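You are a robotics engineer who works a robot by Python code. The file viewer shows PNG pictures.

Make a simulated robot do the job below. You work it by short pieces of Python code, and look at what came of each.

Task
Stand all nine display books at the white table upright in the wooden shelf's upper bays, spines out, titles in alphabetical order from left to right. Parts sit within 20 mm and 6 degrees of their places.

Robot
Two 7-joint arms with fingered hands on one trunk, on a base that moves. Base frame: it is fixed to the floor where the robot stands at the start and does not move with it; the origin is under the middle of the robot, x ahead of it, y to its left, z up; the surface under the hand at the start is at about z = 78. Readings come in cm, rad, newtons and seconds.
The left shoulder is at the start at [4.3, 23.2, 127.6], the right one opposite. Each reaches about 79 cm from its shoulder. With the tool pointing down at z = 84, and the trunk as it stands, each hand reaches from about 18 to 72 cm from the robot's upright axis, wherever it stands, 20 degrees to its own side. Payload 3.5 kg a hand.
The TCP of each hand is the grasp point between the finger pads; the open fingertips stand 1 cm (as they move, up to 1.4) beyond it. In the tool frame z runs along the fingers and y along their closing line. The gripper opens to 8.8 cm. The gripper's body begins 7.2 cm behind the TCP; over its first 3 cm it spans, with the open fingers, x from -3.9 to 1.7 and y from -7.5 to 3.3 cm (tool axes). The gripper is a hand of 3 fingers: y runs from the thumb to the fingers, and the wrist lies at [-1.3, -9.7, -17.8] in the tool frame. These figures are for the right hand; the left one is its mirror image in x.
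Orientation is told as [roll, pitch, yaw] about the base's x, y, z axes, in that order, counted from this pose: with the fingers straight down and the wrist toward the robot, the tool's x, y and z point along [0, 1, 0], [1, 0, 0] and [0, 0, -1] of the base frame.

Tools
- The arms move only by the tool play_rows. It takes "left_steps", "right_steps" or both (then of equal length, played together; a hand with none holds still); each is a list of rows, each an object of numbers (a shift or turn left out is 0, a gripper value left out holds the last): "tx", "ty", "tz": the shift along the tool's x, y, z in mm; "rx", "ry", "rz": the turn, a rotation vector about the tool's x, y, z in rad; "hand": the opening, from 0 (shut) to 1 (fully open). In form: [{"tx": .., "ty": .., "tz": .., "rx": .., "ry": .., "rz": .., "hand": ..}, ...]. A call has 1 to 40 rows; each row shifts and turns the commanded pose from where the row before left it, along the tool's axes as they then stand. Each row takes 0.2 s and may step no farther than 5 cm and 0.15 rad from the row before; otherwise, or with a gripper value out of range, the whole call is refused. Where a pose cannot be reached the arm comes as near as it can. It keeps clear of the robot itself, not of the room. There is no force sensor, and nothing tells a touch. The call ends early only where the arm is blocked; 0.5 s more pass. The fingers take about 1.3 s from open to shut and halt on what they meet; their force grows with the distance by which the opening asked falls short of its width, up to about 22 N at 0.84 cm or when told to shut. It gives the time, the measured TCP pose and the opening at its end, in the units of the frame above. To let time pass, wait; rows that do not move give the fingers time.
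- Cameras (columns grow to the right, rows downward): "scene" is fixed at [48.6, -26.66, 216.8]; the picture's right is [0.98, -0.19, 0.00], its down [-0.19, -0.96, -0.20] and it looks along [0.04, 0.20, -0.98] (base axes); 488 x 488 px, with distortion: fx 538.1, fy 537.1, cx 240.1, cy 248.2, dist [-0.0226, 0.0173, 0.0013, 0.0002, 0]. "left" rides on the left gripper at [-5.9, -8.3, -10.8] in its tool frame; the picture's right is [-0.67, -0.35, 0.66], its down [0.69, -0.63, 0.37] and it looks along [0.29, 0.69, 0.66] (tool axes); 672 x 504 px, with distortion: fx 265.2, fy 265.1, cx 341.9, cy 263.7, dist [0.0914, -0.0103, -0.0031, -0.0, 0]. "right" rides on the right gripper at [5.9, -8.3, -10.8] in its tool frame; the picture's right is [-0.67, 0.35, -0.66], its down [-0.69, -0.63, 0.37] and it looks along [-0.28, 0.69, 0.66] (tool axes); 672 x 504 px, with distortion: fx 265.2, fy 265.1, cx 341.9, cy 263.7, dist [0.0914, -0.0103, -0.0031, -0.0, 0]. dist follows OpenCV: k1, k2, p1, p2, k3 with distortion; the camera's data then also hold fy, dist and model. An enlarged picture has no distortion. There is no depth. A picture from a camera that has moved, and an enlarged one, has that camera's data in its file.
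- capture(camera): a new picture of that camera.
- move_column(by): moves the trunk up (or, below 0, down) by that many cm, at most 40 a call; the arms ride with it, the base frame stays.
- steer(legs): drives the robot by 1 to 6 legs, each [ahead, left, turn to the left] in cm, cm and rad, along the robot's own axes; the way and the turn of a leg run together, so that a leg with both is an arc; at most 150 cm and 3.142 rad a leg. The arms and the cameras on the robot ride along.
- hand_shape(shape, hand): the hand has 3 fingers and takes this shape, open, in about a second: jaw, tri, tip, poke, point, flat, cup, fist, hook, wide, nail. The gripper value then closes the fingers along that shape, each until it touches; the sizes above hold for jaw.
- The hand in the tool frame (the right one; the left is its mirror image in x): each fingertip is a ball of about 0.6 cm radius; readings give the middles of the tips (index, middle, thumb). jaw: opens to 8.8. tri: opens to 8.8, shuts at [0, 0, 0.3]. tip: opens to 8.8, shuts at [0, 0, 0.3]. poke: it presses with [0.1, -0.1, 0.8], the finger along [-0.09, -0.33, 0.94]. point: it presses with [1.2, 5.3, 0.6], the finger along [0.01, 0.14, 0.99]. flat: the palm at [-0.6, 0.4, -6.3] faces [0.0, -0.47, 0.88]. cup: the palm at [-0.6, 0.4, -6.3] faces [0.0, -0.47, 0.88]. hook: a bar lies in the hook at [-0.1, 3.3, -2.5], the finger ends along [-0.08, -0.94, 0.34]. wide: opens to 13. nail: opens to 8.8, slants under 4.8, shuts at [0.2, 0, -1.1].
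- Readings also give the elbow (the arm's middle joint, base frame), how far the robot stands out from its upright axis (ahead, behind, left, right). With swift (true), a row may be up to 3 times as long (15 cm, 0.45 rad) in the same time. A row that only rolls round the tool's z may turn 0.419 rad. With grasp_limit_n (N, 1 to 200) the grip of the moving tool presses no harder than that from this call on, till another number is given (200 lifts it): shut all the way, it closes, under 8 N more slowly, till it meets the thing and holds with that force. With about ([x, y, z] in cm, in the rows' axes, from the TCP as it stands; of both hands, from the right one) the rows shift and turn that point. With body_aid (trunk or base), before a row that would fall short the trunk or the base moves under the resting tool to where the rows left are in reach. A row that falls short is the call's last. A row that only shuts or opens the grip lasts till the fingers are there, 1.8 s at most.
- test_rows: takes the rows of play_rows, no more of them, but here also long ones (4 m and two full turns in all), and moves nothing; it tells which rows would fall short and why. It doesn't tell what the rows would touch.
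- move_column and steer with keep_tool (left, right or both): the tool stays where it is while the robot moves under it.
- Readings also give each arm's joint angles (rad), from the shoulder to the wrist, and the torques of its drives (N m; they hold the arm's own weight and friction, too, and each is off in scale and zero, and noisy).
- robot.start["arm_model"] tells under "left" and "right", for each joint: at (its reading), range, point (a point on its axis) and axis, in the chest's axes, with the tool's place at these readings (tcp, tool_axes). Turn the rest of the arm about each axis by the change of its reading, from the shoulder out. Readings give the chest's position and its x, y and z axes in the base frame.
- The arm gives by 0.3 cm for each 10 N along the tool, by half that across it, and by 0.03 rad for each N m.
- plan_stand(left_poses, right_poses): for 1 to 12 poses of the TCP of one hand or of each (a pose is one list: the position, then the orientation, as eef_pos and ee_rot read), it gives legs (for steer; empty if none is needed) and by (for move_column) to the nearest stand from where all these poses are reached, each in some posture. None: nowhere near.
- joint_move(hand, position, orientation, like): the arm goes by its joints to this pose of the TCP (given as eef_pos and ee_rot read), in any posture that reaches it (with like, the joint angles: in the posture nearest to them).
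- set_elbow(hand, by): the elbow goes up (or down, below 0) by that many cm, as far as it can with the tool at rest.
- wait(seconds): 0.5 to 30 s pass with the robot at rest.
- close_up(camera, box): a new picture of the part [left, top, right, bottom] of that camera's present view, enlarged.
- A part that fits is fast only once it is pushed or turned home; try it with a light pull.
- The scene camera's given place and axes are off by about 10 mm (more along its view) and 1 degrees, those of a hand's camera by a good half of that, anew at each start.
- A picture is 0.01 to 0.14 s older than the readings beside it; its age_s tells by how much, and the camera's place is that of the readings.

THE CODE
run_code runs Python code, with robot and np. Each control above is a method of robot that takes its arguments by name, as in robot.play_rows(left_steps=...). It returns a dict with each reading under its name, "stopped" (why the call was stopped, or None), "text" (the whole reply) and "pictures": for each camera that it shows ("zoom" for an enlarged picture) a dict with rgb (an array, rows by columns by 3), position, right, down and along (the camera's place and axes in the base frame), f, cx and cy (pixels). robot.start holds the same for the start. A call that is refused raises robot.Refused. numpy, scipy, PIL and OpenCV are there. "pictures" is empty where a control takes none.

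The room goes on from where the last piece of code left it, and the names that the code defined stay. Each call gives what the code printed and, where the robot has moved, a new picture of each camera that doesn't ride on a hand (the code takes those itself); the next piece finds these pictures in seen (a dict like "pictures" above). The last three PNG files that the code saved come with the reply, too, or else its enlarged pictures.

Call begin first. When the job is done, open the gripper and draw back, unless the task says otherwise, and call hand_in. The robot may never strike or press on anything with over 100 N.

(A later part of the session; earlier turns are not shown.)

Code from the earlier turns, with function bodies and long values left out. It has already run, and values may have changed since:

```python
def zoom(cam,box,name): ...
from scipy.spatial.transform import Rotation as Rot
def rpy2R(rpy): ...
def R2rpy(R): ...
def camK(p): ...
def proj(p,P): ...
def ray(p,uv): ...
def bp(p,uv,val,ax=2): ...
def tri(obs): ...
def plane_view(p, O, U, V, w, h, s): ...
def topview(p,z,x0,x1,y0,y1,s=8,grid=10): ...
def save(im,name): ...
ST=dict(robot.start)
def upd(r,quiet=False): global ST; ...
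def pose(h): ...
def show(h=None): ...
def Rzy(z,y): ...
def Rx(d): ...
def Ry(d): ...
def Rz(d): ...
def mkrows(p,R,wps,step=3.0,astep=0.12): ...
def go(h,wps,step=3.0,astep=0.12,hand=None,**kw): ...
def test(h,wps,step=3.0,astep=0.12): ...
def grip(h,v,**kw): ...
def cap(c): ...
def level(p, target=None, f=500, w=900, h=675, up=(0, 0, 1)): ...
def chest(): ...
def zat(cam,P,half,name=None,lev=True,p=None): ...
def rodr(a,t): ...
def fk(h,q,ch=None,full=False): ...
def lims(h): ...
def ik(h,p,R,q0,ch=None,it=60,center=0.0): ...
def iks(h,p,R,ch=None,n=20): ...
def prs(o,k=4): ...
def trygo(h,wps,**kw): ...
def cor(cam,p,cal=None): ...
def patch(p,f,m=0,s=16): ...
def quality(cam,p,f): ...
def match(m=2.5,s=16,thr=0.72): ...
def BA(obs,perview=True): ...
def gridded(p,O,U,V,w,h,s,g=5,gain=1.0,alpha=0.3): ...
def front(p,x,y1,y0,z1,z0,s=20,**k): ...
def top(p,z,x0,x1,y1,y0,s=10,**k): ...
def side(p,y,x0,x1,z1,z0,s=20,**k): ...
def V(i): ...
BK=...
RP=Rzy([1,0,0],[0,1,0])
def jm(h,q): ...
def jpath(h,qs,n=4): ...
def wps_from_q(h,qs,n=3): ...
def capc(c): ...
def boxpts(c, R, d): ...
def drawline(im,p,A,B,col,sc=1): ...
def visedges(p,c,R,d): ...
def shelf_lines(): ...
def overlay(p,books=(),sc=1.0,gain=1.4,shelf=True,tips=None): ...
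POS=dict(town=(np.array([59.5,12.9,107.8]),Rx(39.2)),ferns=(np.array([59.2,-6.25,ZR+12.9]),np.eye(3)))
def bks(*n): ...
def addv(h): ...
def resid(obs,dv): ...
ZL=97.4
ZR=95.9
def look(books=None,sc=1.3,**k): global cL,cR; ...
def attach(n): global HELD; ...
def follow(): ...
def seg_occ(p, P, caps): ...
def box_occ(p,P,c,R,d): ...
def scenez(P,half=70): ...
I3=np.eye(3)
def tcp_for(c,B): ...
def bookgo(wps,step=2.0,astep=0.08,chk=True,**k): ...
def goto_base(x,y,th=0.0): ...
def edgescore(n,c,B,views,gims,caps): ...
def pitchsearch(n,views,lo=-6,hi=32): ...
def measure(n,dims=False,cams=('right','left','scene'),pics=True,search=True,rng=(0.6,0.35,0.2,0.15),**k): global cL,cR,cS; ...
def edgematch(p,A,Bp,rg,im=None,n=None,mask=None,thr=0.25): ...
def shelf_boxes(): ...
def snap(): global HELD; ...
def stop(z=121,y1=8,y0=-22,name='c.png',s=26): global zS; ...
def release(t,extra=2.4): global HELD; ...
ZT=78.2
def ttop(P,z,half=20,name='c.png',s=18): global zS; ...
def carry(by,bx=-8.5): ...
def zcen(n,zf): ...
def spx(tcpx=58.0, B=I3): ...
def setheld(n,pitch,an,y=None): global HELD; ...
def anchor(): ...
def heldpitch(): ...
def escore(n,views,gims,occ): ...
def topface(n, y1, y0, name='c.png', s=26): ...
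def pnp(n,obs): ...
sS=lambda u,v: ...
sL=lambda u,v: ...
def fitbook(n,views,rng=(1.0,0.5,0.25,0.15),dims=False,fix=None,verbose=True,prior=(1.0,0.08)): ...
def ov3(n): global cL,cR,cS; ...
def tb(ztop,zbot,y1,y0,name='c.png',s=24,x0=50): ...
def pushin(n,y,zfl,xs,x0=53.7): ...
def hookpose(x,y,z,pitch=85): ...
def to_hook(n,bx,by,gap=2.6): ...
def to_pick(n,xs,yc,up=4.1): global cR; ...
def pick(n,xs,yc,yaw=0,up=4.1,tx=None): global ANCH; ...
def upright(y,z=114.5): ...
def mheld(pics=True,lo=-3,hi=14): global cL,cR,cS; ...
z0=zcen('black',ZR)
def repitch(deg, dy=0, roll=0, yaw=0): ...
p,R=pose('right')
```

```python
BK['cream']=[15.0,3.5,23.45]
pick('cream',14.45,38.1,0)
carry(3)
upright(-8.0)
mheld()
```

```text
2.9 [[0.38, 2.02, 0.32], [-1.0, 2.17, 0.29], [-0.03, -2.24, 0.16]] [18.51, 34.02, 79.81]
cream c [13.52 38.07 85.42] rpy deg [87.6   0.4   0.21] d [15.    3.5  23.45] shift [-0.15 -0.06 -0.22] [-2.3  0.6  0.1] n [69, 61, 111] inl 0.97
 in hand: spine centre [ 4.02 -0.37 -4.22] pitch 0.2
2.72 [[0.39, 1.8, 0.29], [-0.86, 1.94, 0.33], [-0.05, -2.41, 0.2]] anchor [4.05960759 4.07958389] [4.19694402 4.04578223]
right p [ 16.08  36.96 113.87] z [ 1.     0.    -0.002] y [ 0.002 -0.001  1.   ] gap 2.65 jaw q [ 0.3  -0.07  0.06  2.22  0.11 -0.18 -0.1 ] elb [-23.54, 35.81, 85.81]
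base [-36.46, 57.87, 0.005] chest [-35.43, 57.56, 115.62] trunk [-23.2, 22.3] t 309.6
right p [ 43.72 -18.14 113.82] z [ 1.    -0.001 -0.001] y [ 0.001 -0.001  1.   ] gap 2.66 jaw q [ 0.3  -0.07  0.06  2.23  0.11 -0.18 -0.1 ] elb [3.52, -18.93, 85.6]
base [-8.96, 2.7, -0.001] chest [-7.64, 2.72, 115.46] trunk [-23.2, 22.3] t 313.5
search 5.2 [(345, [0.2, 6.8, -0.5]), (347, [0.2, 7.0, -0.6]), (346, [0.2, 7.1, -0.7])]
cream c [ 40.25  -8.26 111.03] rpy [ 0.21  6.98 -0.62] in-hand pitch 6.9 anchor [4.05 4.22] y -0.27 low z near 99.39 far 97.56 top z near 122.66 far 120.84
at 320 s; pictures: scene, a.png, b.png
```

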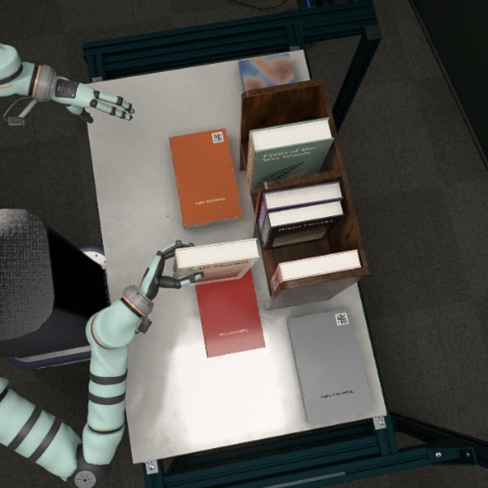

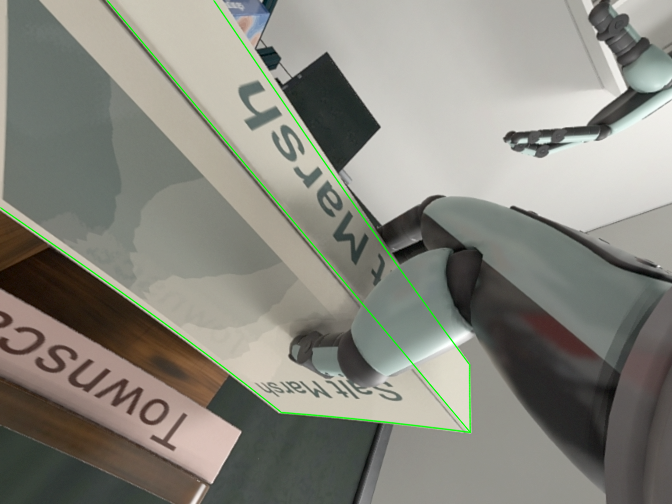

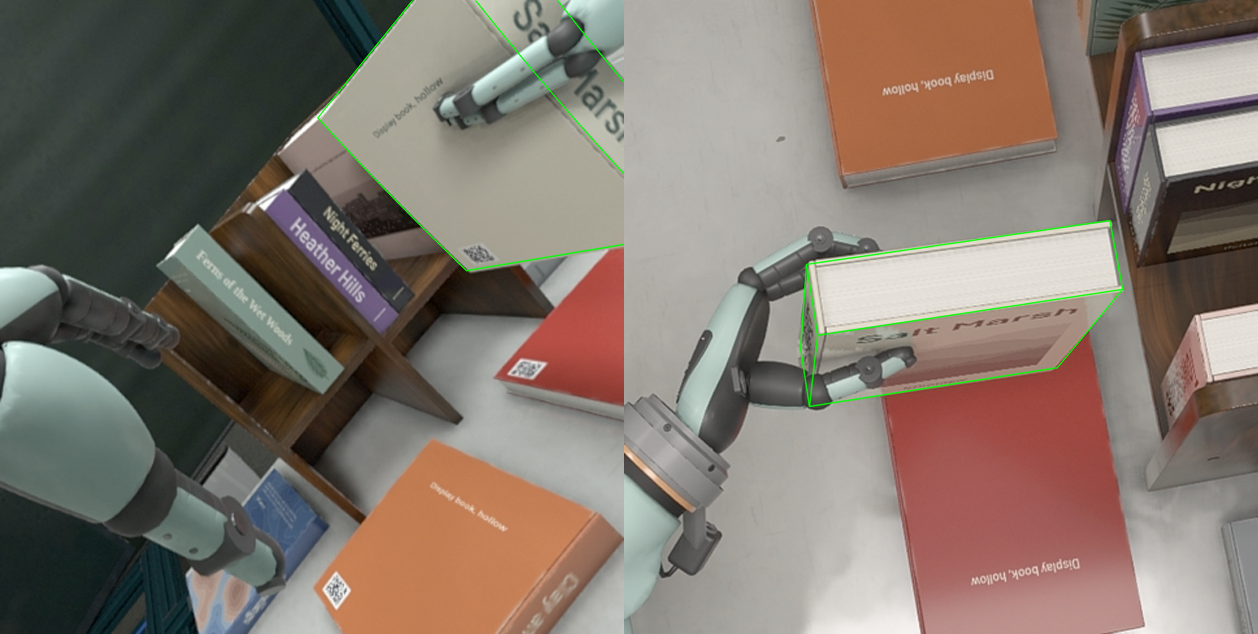

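```python
z0=zcen('cream',ZR)
bookgo([([41,-8.1,z0+3.0],Ry(4),1.0),([spx(57.5,Ry(4)),-8.1,z0+2.8],Ry(4),1.2)],astep=0.04)
bookgo([([spx(58.2),-6.9,z0+1.1],I3,0.5)],astep=0.025)
mheld(lo=-2,hi=7);show('right')
tb(POS['cream'][0][2]+11.6,POS['cream'][0][2]-11.9,8,-17)
```

```text
search 9.9 [(309, [0.1, 3.0, 0.2]), (301, [0.2, 3.3, 0.0]), (272, [0.3, 4.1, -0.1])]
cream c [ 53.82  -6.98 109.06] rpy [0.07 3.04 0.21] in-hand pitch 9.7 anchor [4.   4.03] y -0.32 low z near 97.35 far 96.56 top z near 120.77 far 119.97
right p [ 58.02  -6.66 112.88] z [0.993 0.006 0.116] y [-0.007  1.     0.007] gap 2.66 jaw q [ 1.03  0.79 -0.68  1.72  0.36 -0.37 -0.67] elb [21.06, -36.79, 104.9]
base [-8.97, 2.71, -0.001] chest [-7.61, 2.76, 115.46] trunk [-23.2, 22.3] t 323.9
at 324 s; pictures: scene, a.png, b.png, c.png
```

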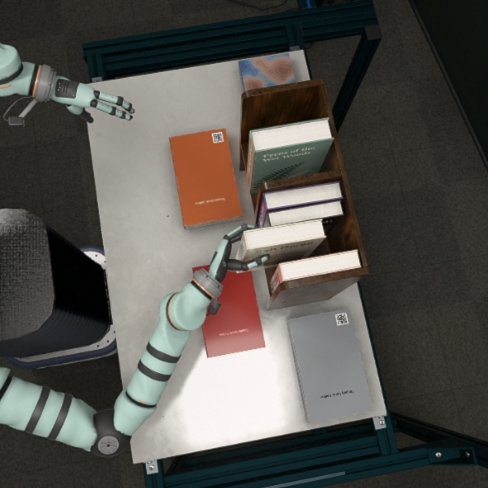

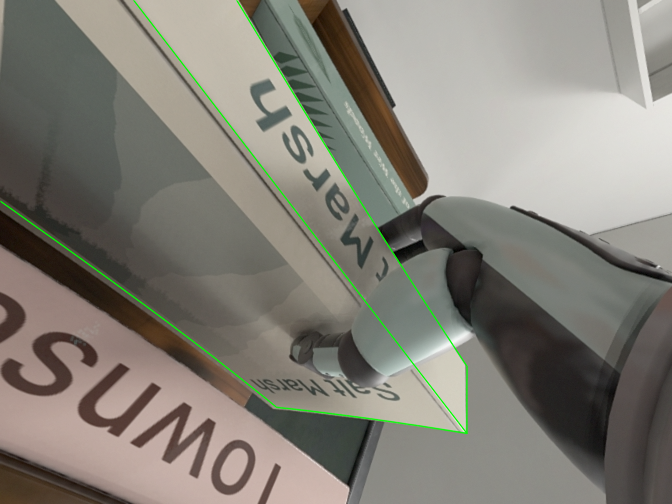

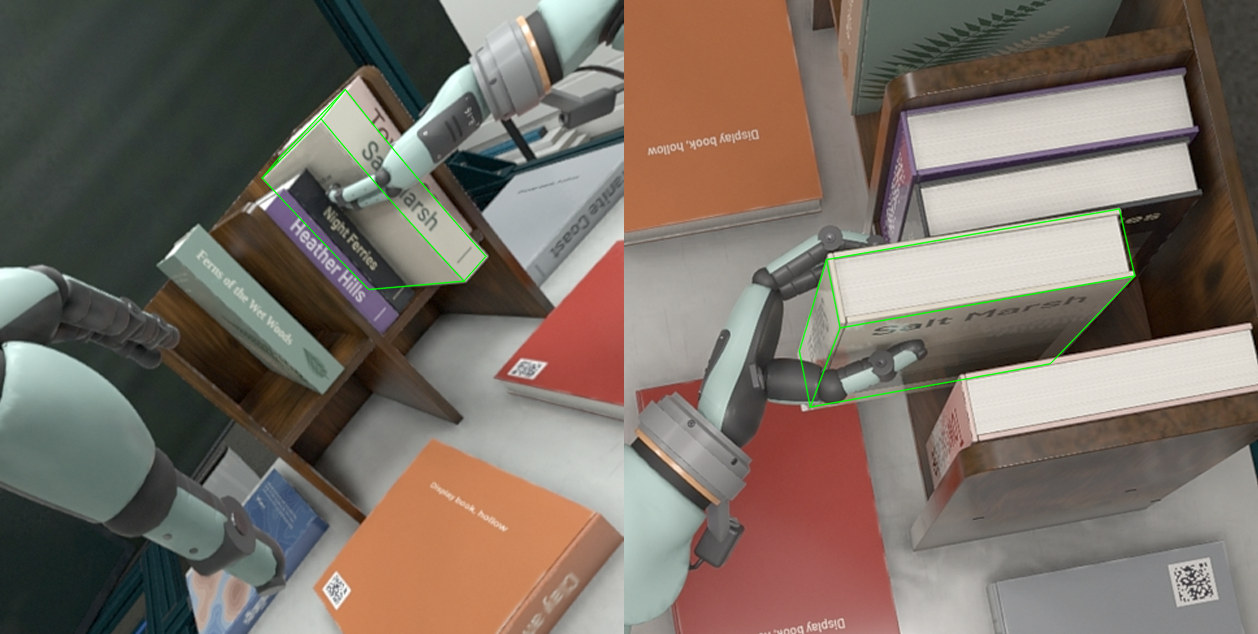

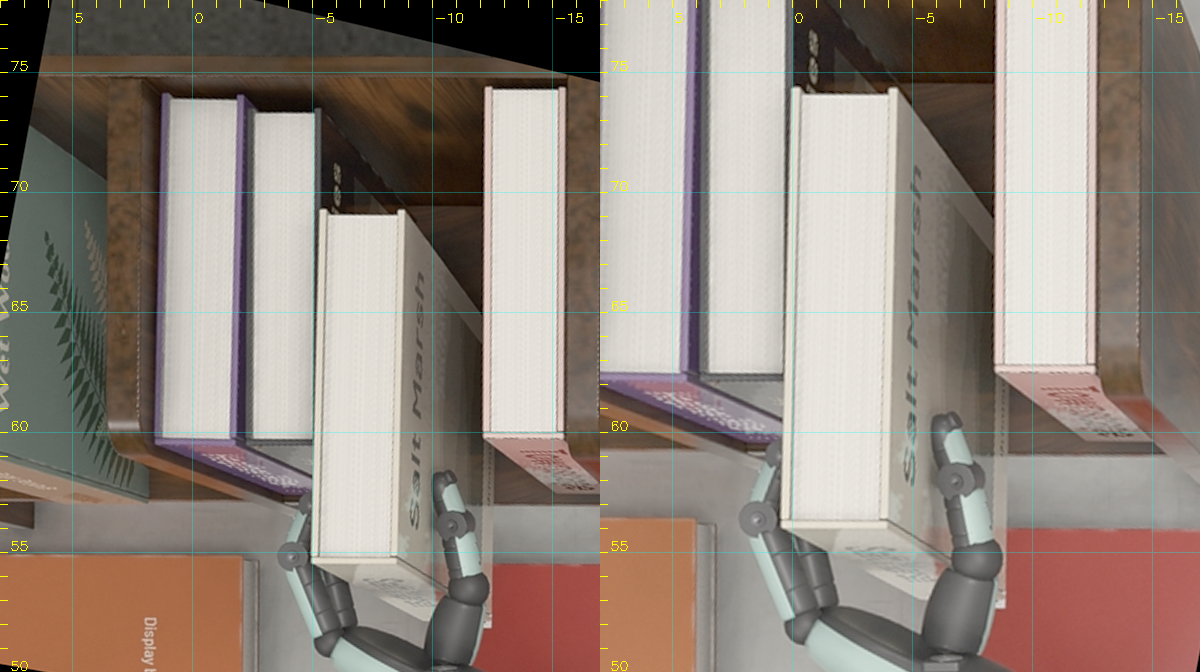

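```python
repitch(1.5,dy=0.12,roll=-0.45,yaw=-0.3)
bookgo([([spx(58.2),-6.7,z0+0.9],I3,0.3),([spx(58.2),-6.05,z0+0.55],I3,0.15)],astep=0.015)
show('right');print(POS['cream'][0],Rot.from_matrix(POS['cream'][1]).as_euler('xyz',degrees=True))
tb(ZR+23.45+0.5,ZR+0.5,8,-17)
```

```text
est [ 53.72  -6.87 109.18] [-0.38  4.54 -0.12]
right p [ 58.25  -5.85 112.35] z [0.98  0.012 0.199] y [-0.014  1.     0.012] gap 2.66 jaw q [ 0.98  0.71 -0.63  1.68  0.24 -0.29 -0.73] elb [21.1, -35.37, 102.14]
base [-8.97, 2.71, -0.001] chest [-7.62, 2.74, 115.46] trunk [-23.2, 22.3] t 326.5
[ 54.27366381  -6.06302071 108.29848288] [-0.04291126 -0.26888617  0.24505452]
at 326 s; pictures: scene, c.png
```

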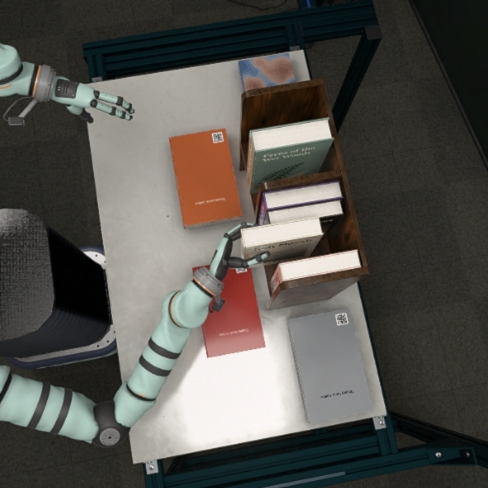

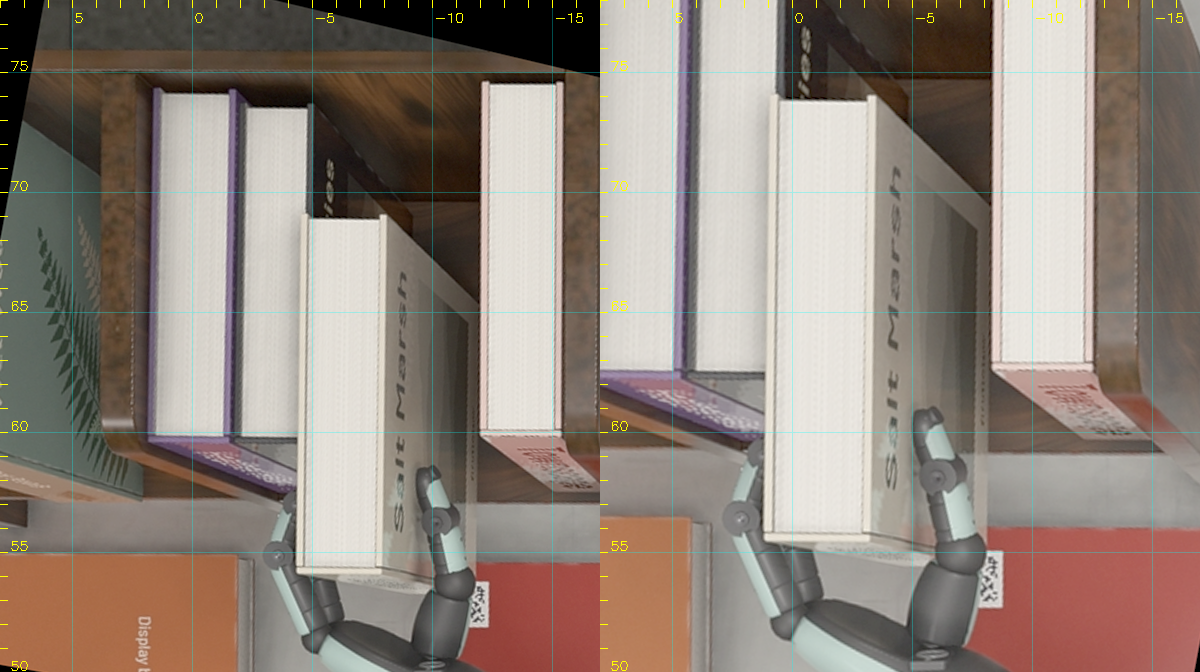

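```python
c,B=POS['cream'];POS['cream']=(np.array([54.1,-6.13,c[2]]),Rz(-0.6));attach('cream')
bookgo([([54.15,-6.0,z0+0.5],Rz(0.5),0.15),([54.15,-6.0,z0-0.1],Rz(0.5),0.2)],astep=0.008)
show('right');print(POS['cream'][0],Rot.from_matrix(POS['cream'][1]).as_euler('xyz',degrees=True))
tb(ZR+23.45,ZR,8,-17)
```

```text
right p [ 58.35  -5.84 111.8 ] z [0.978 0.032 0.204] y [-0.035  0.999  0.012] gap 2.65 jaw q [ 0.97  0.71 -0.64  1.66  0.22 -0.24 -0.74] elb [20.74, -35.17, 102.36]
base [-8.97, 2.7, -0.001] chest [-7.61, 2.57, 115.55] trunk [-23.2, 22.3] t 328.0
[ 54.22706799  -6.20611911 107.72776728] [ 0.00707648 -0.28637085  0.59975601]
at 328 s; pictures: scene, c.png
```

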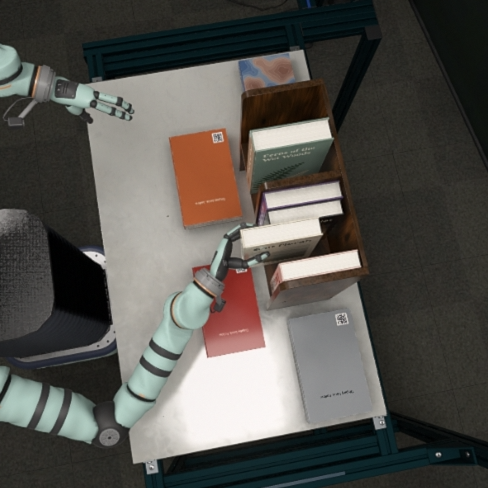

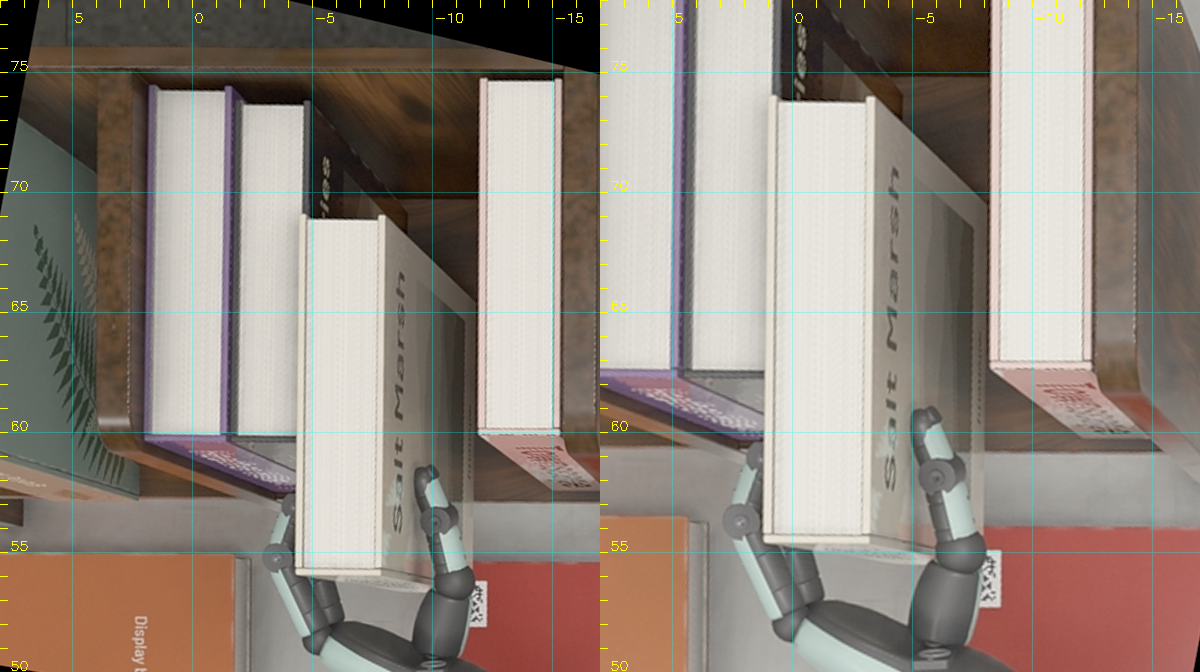

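```python
release(3.5)
pushin('cream',-6.55,ZR,59.65,x0=54.1)
POS['cream']=(np.array([59.65,-6.2,z0]),I3)
tb(ZR+23.45,ZR,8,-17)
```

```text
pushed to [58.33, -6.57, 101.03]
at 339 s; pictures: scene, c.png
```

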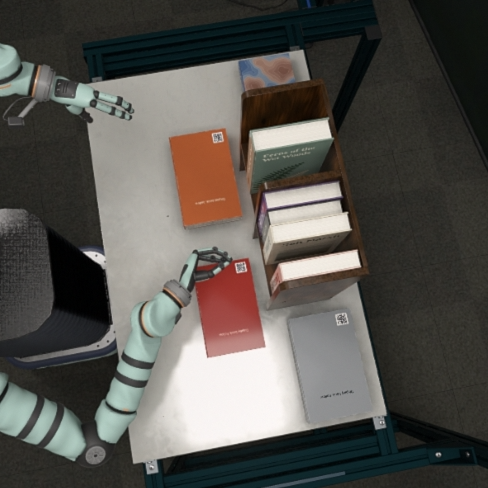

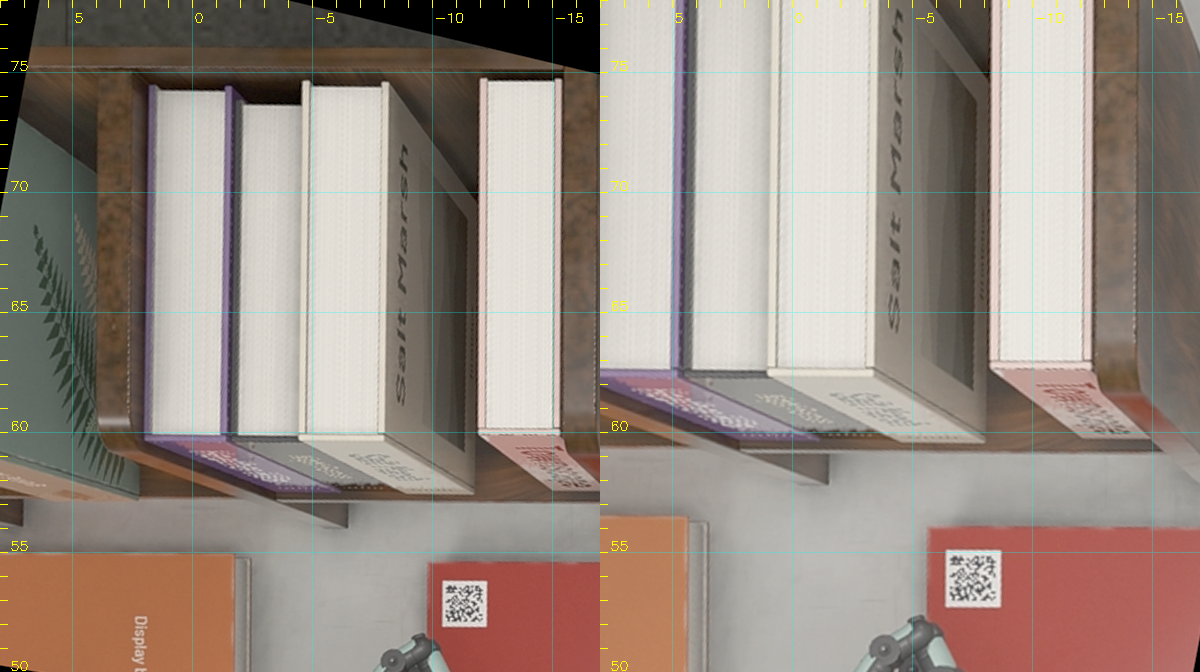

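```python
def hk(x,y,z,pitch=58,yaw=-3.0): return ([x,y,z],Rz(yaw)@Ry(pitch)@RP)
assert trygo('right',[([46,-12,100],Ry(30)@RP,3),hk(47,-14.35,92)+(3,)],hand=1.0)
goto_base(-3.5,6)
d58=np.array([np.cos(np.radians(58)),0,-np.sin(np.radians(58))])
P=np.array([59.2,-14.35,80.6])
assert trygo('right',[hk(*(P-5*d58))+(2,)])
print(test('right',[hk(*P),hk(31,-14.35,80.6)]))
show()
look(bks('red'));ttop([55,-14],81.45,14,s=24)
```

```text
every row is in reach
right fingertips at the last pose, as now bent (base frame): [[31.0, -9.8, 80.1], [32.3, -9.5, 80.8], [30.8, -19.5, 80.5]]
left p [ 38.48  25.92 119.67] z [ 0.451 -0.152 -0.879] y [ 0.838 -0.266  0.476] gap 8.76 jaw q [ 0.4   2.22  0.22  2.44 -2.05  0.7  -2.05] elb [3.05, 53.36, 134.41]
right p [ 56.47 -14.3   84.95] z [ 0.533 -0.031 -0.846] y [ 0.055  0.998 -0.002] gap 8.68 jaw q [ 0.94  0.98 -0.92  1.5   1.75 -0.76 -1.04] elb [22.98, -38.2, 105.35]
base [-3.21, 6.12, 0.0] chest [-2.18, 6.04, 115.61] trunk [-23.2, 22.2] t 344.9
at 345 s; pictures: scene, a.png, b.png, c.png
```

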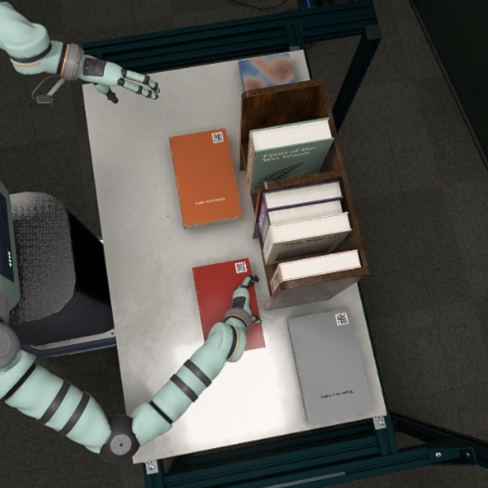

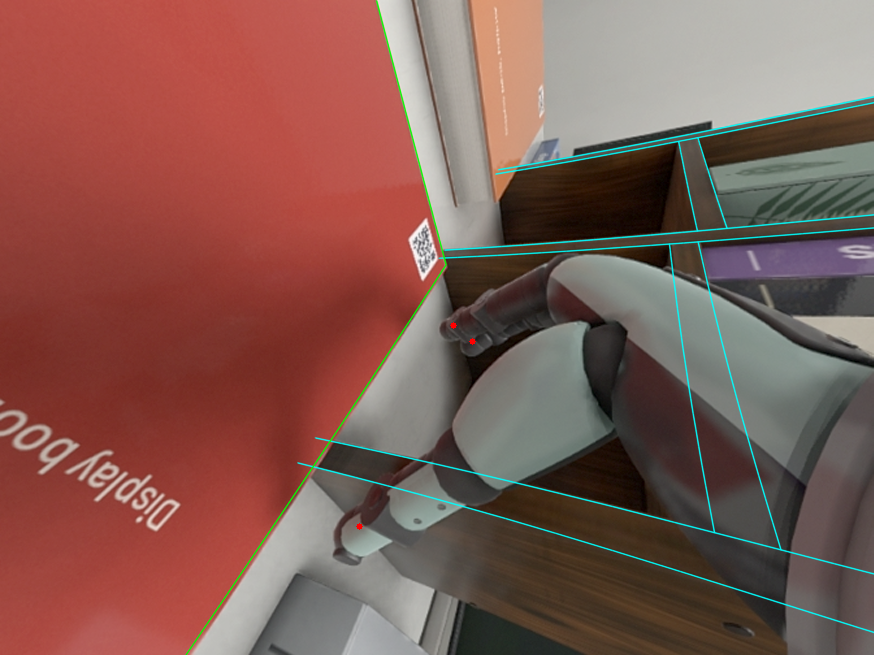

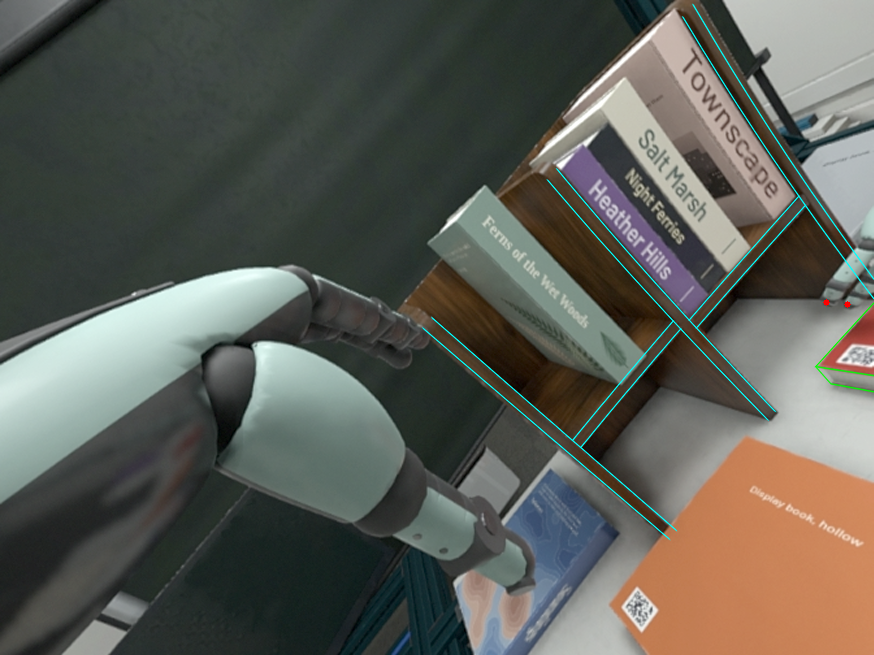

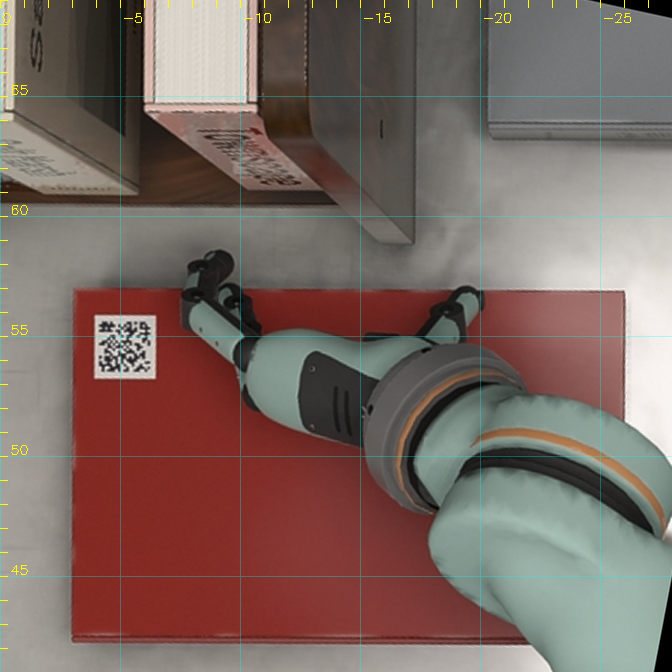

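```python
trygo('right',[hk(*P)+(0.9,)]);print(ST['right_eef_pos'],ST['right_fingertips'],ST['right_joint torques'])
trygo('right',[hk(49,-14.35,80.6)+(0.8,)]);print(ST['right_eef_pos'],ST['right_fingertips'],ST['right_joint torques'])
ttop([40,-14],81.45,16,s=22)
zT=zoom('scene',[0,170,150,380],'a.png')
```

```text
[59.1, -14.27, 80.6] [[0.47, 4.6, 0.26], [-1.01, 5.01, 0.4], [0.01, -5.12, 0.09]] [15.54, 4.71, 6.73, 1.73, 0.1, 0.28, 0.0]
[49.22, -14.42, 80.57] [[0.49, 4.81, 0.16], [-1.01, 5.01, 0.4], [0.09, -4.84, 0.06]] [9.64, 4.76, 6.02, 1.78, 0.27, 0.06, 0.07]
at 350 s; pictures: scene, c.png, a.png
```

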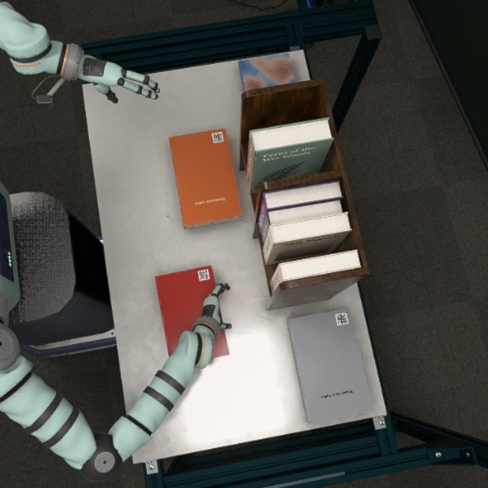

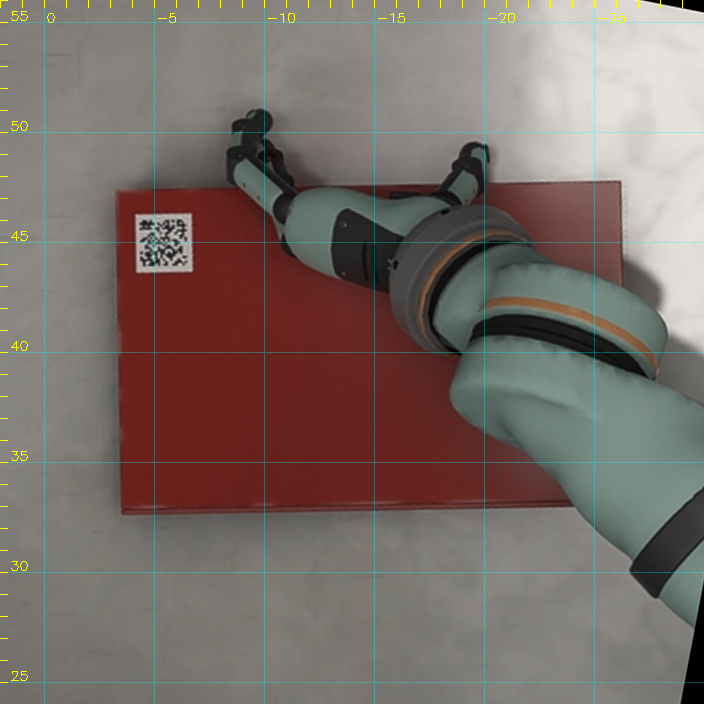

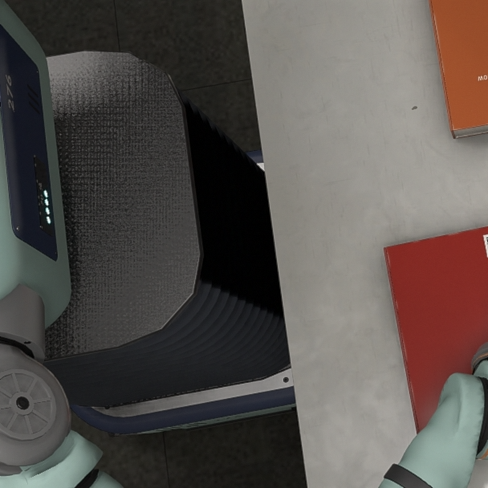

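```python
trygo('right',[hk(42,-14.4,80.6,yaw=-4)+(0.9,)])
Sa=zoom('scene',[0,170,150,380],'a.png');ba=ST['robot x, y, heading']
upd(robot.steer(legs=[[-15,0,0]],keep_tool='right'))
Sb=zoom('scene',[0,170,150,380],'b.png');bb=ST['robot x, y, heading']
show()
trygo('right',[hk(32.2,-14.4,80.6,yaw=-4)+(0.8,)]);print(ST['right_eef_pos'],ba,bb)
ttop([24,-14],81.45,16,s=22)
```

```text
left p [ 23.66  25.96 119.75] z [ 0.45  -0.154 -0.879] y [ 0.838 -0.266  0.476] gap 8.76 jaw q [ 0.4   2.22  0.22  2.44 -2.05  0.7  -2.05] elb [-11.76, 53.74, 134.22]
right p [ 42.07 -14.2   80.61] z [ 0.534 -0.034 -0.845] y [0.07  0.998 0.004] gap 8.14 jaw q [ 0.89  0.91 -0.94  1.39  1.74 -0.7  -1.16] elb [8.22, -36.86, 103.25]
base [-18.41, 5.95, 0.002] chest [-16.97, 6.04, 115.53] trunk [-23.2, 22.2] t 358.5
[32.14, -14.56, 80.56] [-3.21, 6.12, 0.0] [-18.41, 5.95, 0.002]
at 362 s; pictures: scene, a.png, b.png, c.png
```

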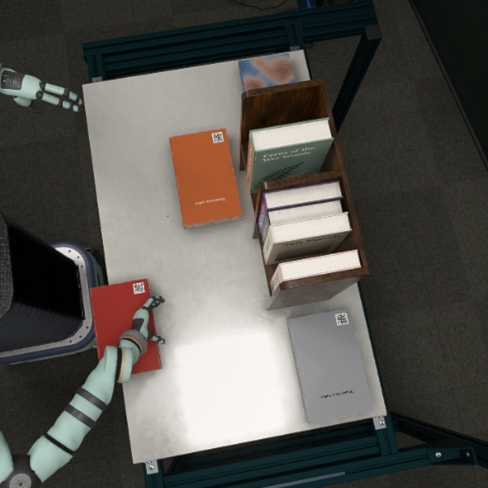

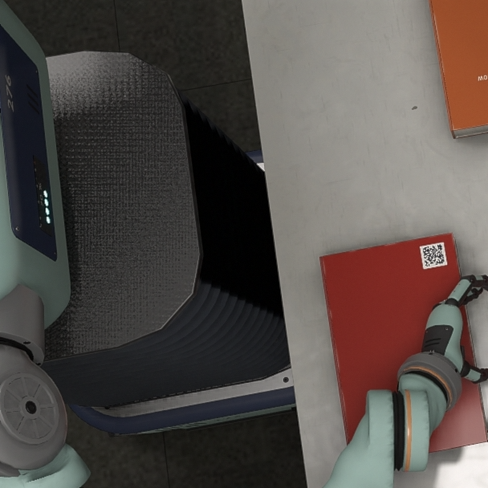

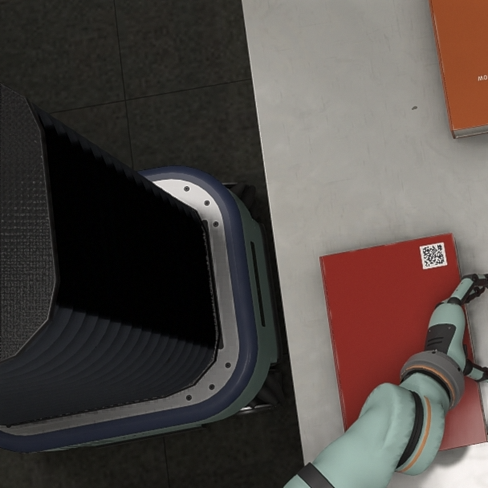

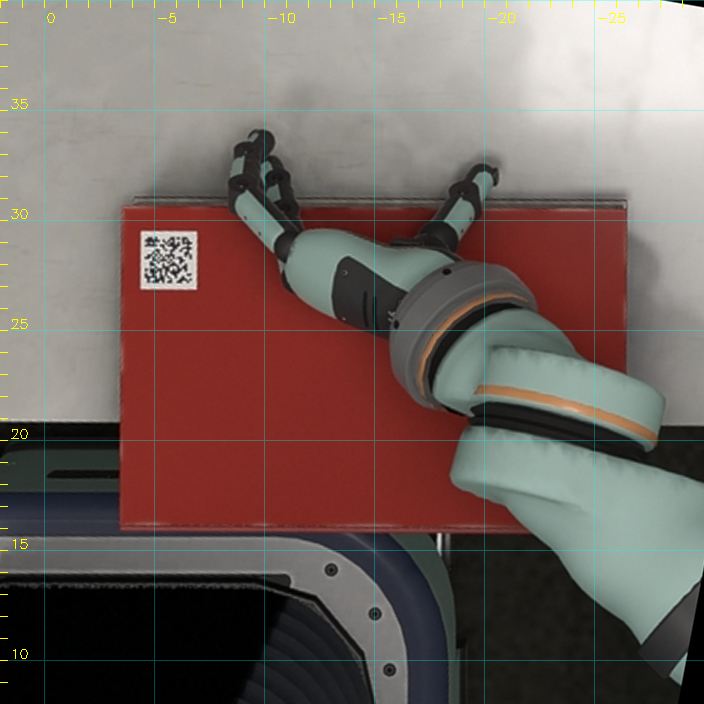

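```python
A=cor('scene',Sa);Bq=cor('scene',Sb);Bq['position']=Bq['position']+np.array([ba[0]-bb[0],ba[1]-bb[1],0])
X=tri([(A,(202,255)),(Bq,(59,283))]);print('column top front',X,'ahead of base',X[0][0]-ba[0])
trygo('right',[hk(30.75,-14.4,80.6,yaw=-3.8)+(0.5,)])
BK['red']=[14.75,3.25,22.9]
to_pick('red',14.4,-14.95)
```

```text
column top front (array([13.93, -1.44, 85.31]), [0.01, 0.01]) ahead of base 17.14
right p [  9.79 -19.15  79.48] z [1.    0.004 0.   ] y [-0.    -0.003  1.   ] gap 6.97 jaw q [-0.09  0.23 -0.2   1.77  0.13  0.98 -0.54] elb [-35.25, -25.87, 77.62]
base [-36.33, 4.68, 0.002] chest [-31.93, 4.75, 107.09] trunk [-15.3, 30.1] t 374.6
at 375 s; pictures: scene, c.png
```

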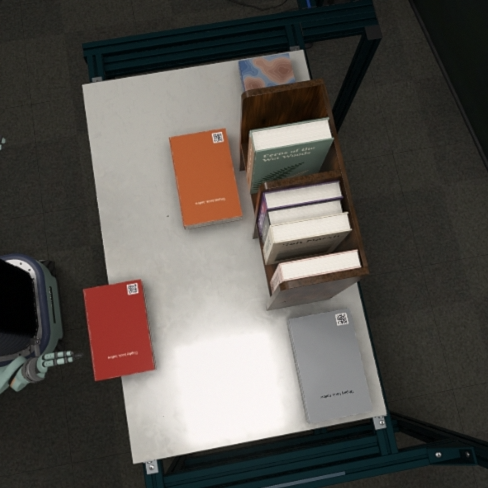

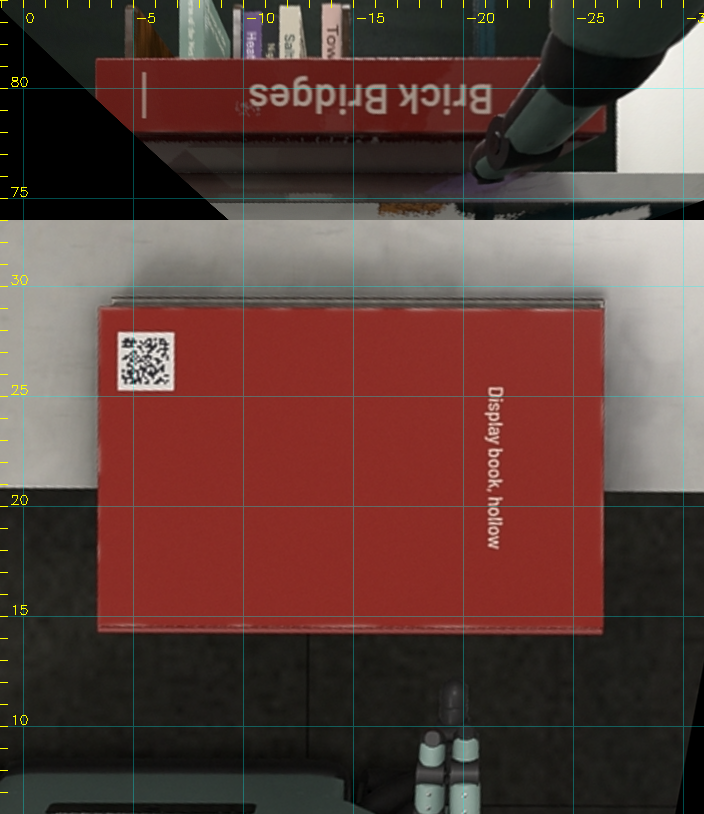

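```python
BK['red']=[14.8,3.28,22.95]
pick('red',14.25,-14.9,0)
carry(27)
upright(17.6,116)
mheld()
```

```text
2.58 [[0.46, 2.04, 0.27], [-0.86, 2.05, 0.31], [-0.06, -1.99, 0.21]] [18.5, -18.97, 79.65]
red c [ 13.19 -14.8   85.75] rpy deg [89.3   1.   -0.07] d [14.8   3.28 22.95] shift [-0.05  0.11 -0.08] [-0.7  0.8 -0.1] n [53, 56, 114] inl 0.98
 in hand: spine centre [ 4.19 -0.13 -4.29] pitch -0.2
2.46 [[0.6, 1.86, 0.34], [-0.86, 2.05, 0.31], [0.08, -2.13, 0.22]] anchor [4.24993474 4.07032824] [4.30534421 4.17471276]
right p [ 16.2  -16.28 113.74] z [ 1.    -0.003 -0.   ] y [0.    0.001 1.   ] gap 2.46 jaw q [ 0.29 -0.07  0.06  2.23  0.15 -0.18 -0.14] elb [-23.63, -16.76, 85.77]
base [-36.34, 4.68, 0.002] chest [-35.08, 4.7, 115.46] trunk [-23.2, 22.2] t 386.0
right p [ 43.9    5.83 113.88] z [ 1.    -0.003  0.006] y [-0.006  0.003  1.   ] gap 2.45 jaw q [ 0.29 -0.07  0.06  2.23  0.15 -0.17 -0.14] elb [3.85, 4.89, 85.72]
base [-8.47, 26.65, -0.002] chest [-7.2, 26.73, 115.52] trunk [-23.2, 22.2] t 388.8
search 6.8 [(342, [-0.1, 6.9, -1.2]), (314, [-0.1, 7.2, -1.2]), (311, [-0.1, 7.3, -1.1])]
red c [ 40.31  17.2  112.18] rpy [-0.11  6.91 -1.24] in-hand pitch 6.9 anchor [4.04 4.29] y -0.22 low z near 100.80 far 99.02 top z near 123.58 far 121.80
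at 394 s; pictures: scene, a.png, b.png
```

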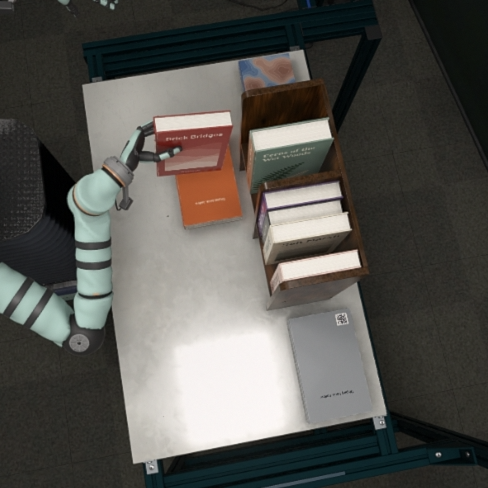

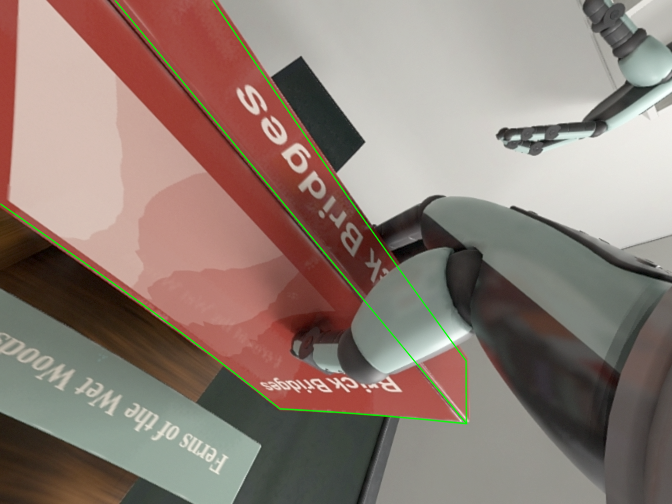

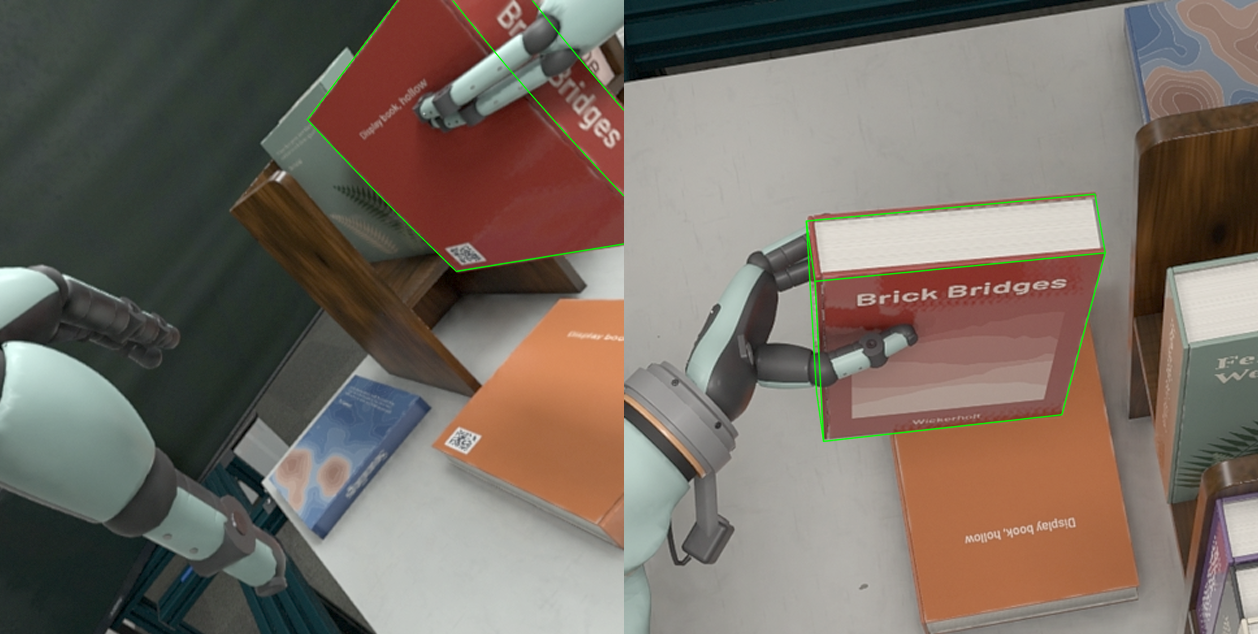

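```python
z0=zcen('red',ZL)
bookgo([([41,17.5,z0+3.0],Ry(4),1.0),([spx(57.5,Ry(4)),17.5,z0+2.8],Ry(4),1.2)],astep=0.04)
bookgo([([spx(58.0),19.1,z0+1.3],I3,0.5)],astep=0.025)
mheld(lo=-2,hi=7);show('right')
tb(POS['red'][0][2]+11.3,POS['red'][0][2]-11.7,26,1)
```

```text
search 8.9 [(315, [0.0, 1.7, 1.1]), (314, [0.0, 1.7, 1.0]), (304, [-0.2, 2.2, 0.9])]
red c [ 53.72  18.99 110.26] rpy [0.02 1.67 1.08] in-hand pitch 8.8 anchor [4.12 4.28] y -0.35 low z near 98.79 far 98.36 top z near 121.73 far 121.30
right p [ 57.95  19.4  114.42] z [0.992 0.013 0.125] y [-0.013  1.    -0.001] gap 2.44 jaw q [ 1.05  0.74 -0.65  1.74  0.43 -0.46 -0.73] elb [22.6, -11.18, 104.5]
base [-8.48, 26.64, -0.002] chest [-7.24, 26.7, 115.52] trunk [-23.2, 22.2] t 398.7
at 399 s; pictures: scene, a.png, b.png, c.png
```

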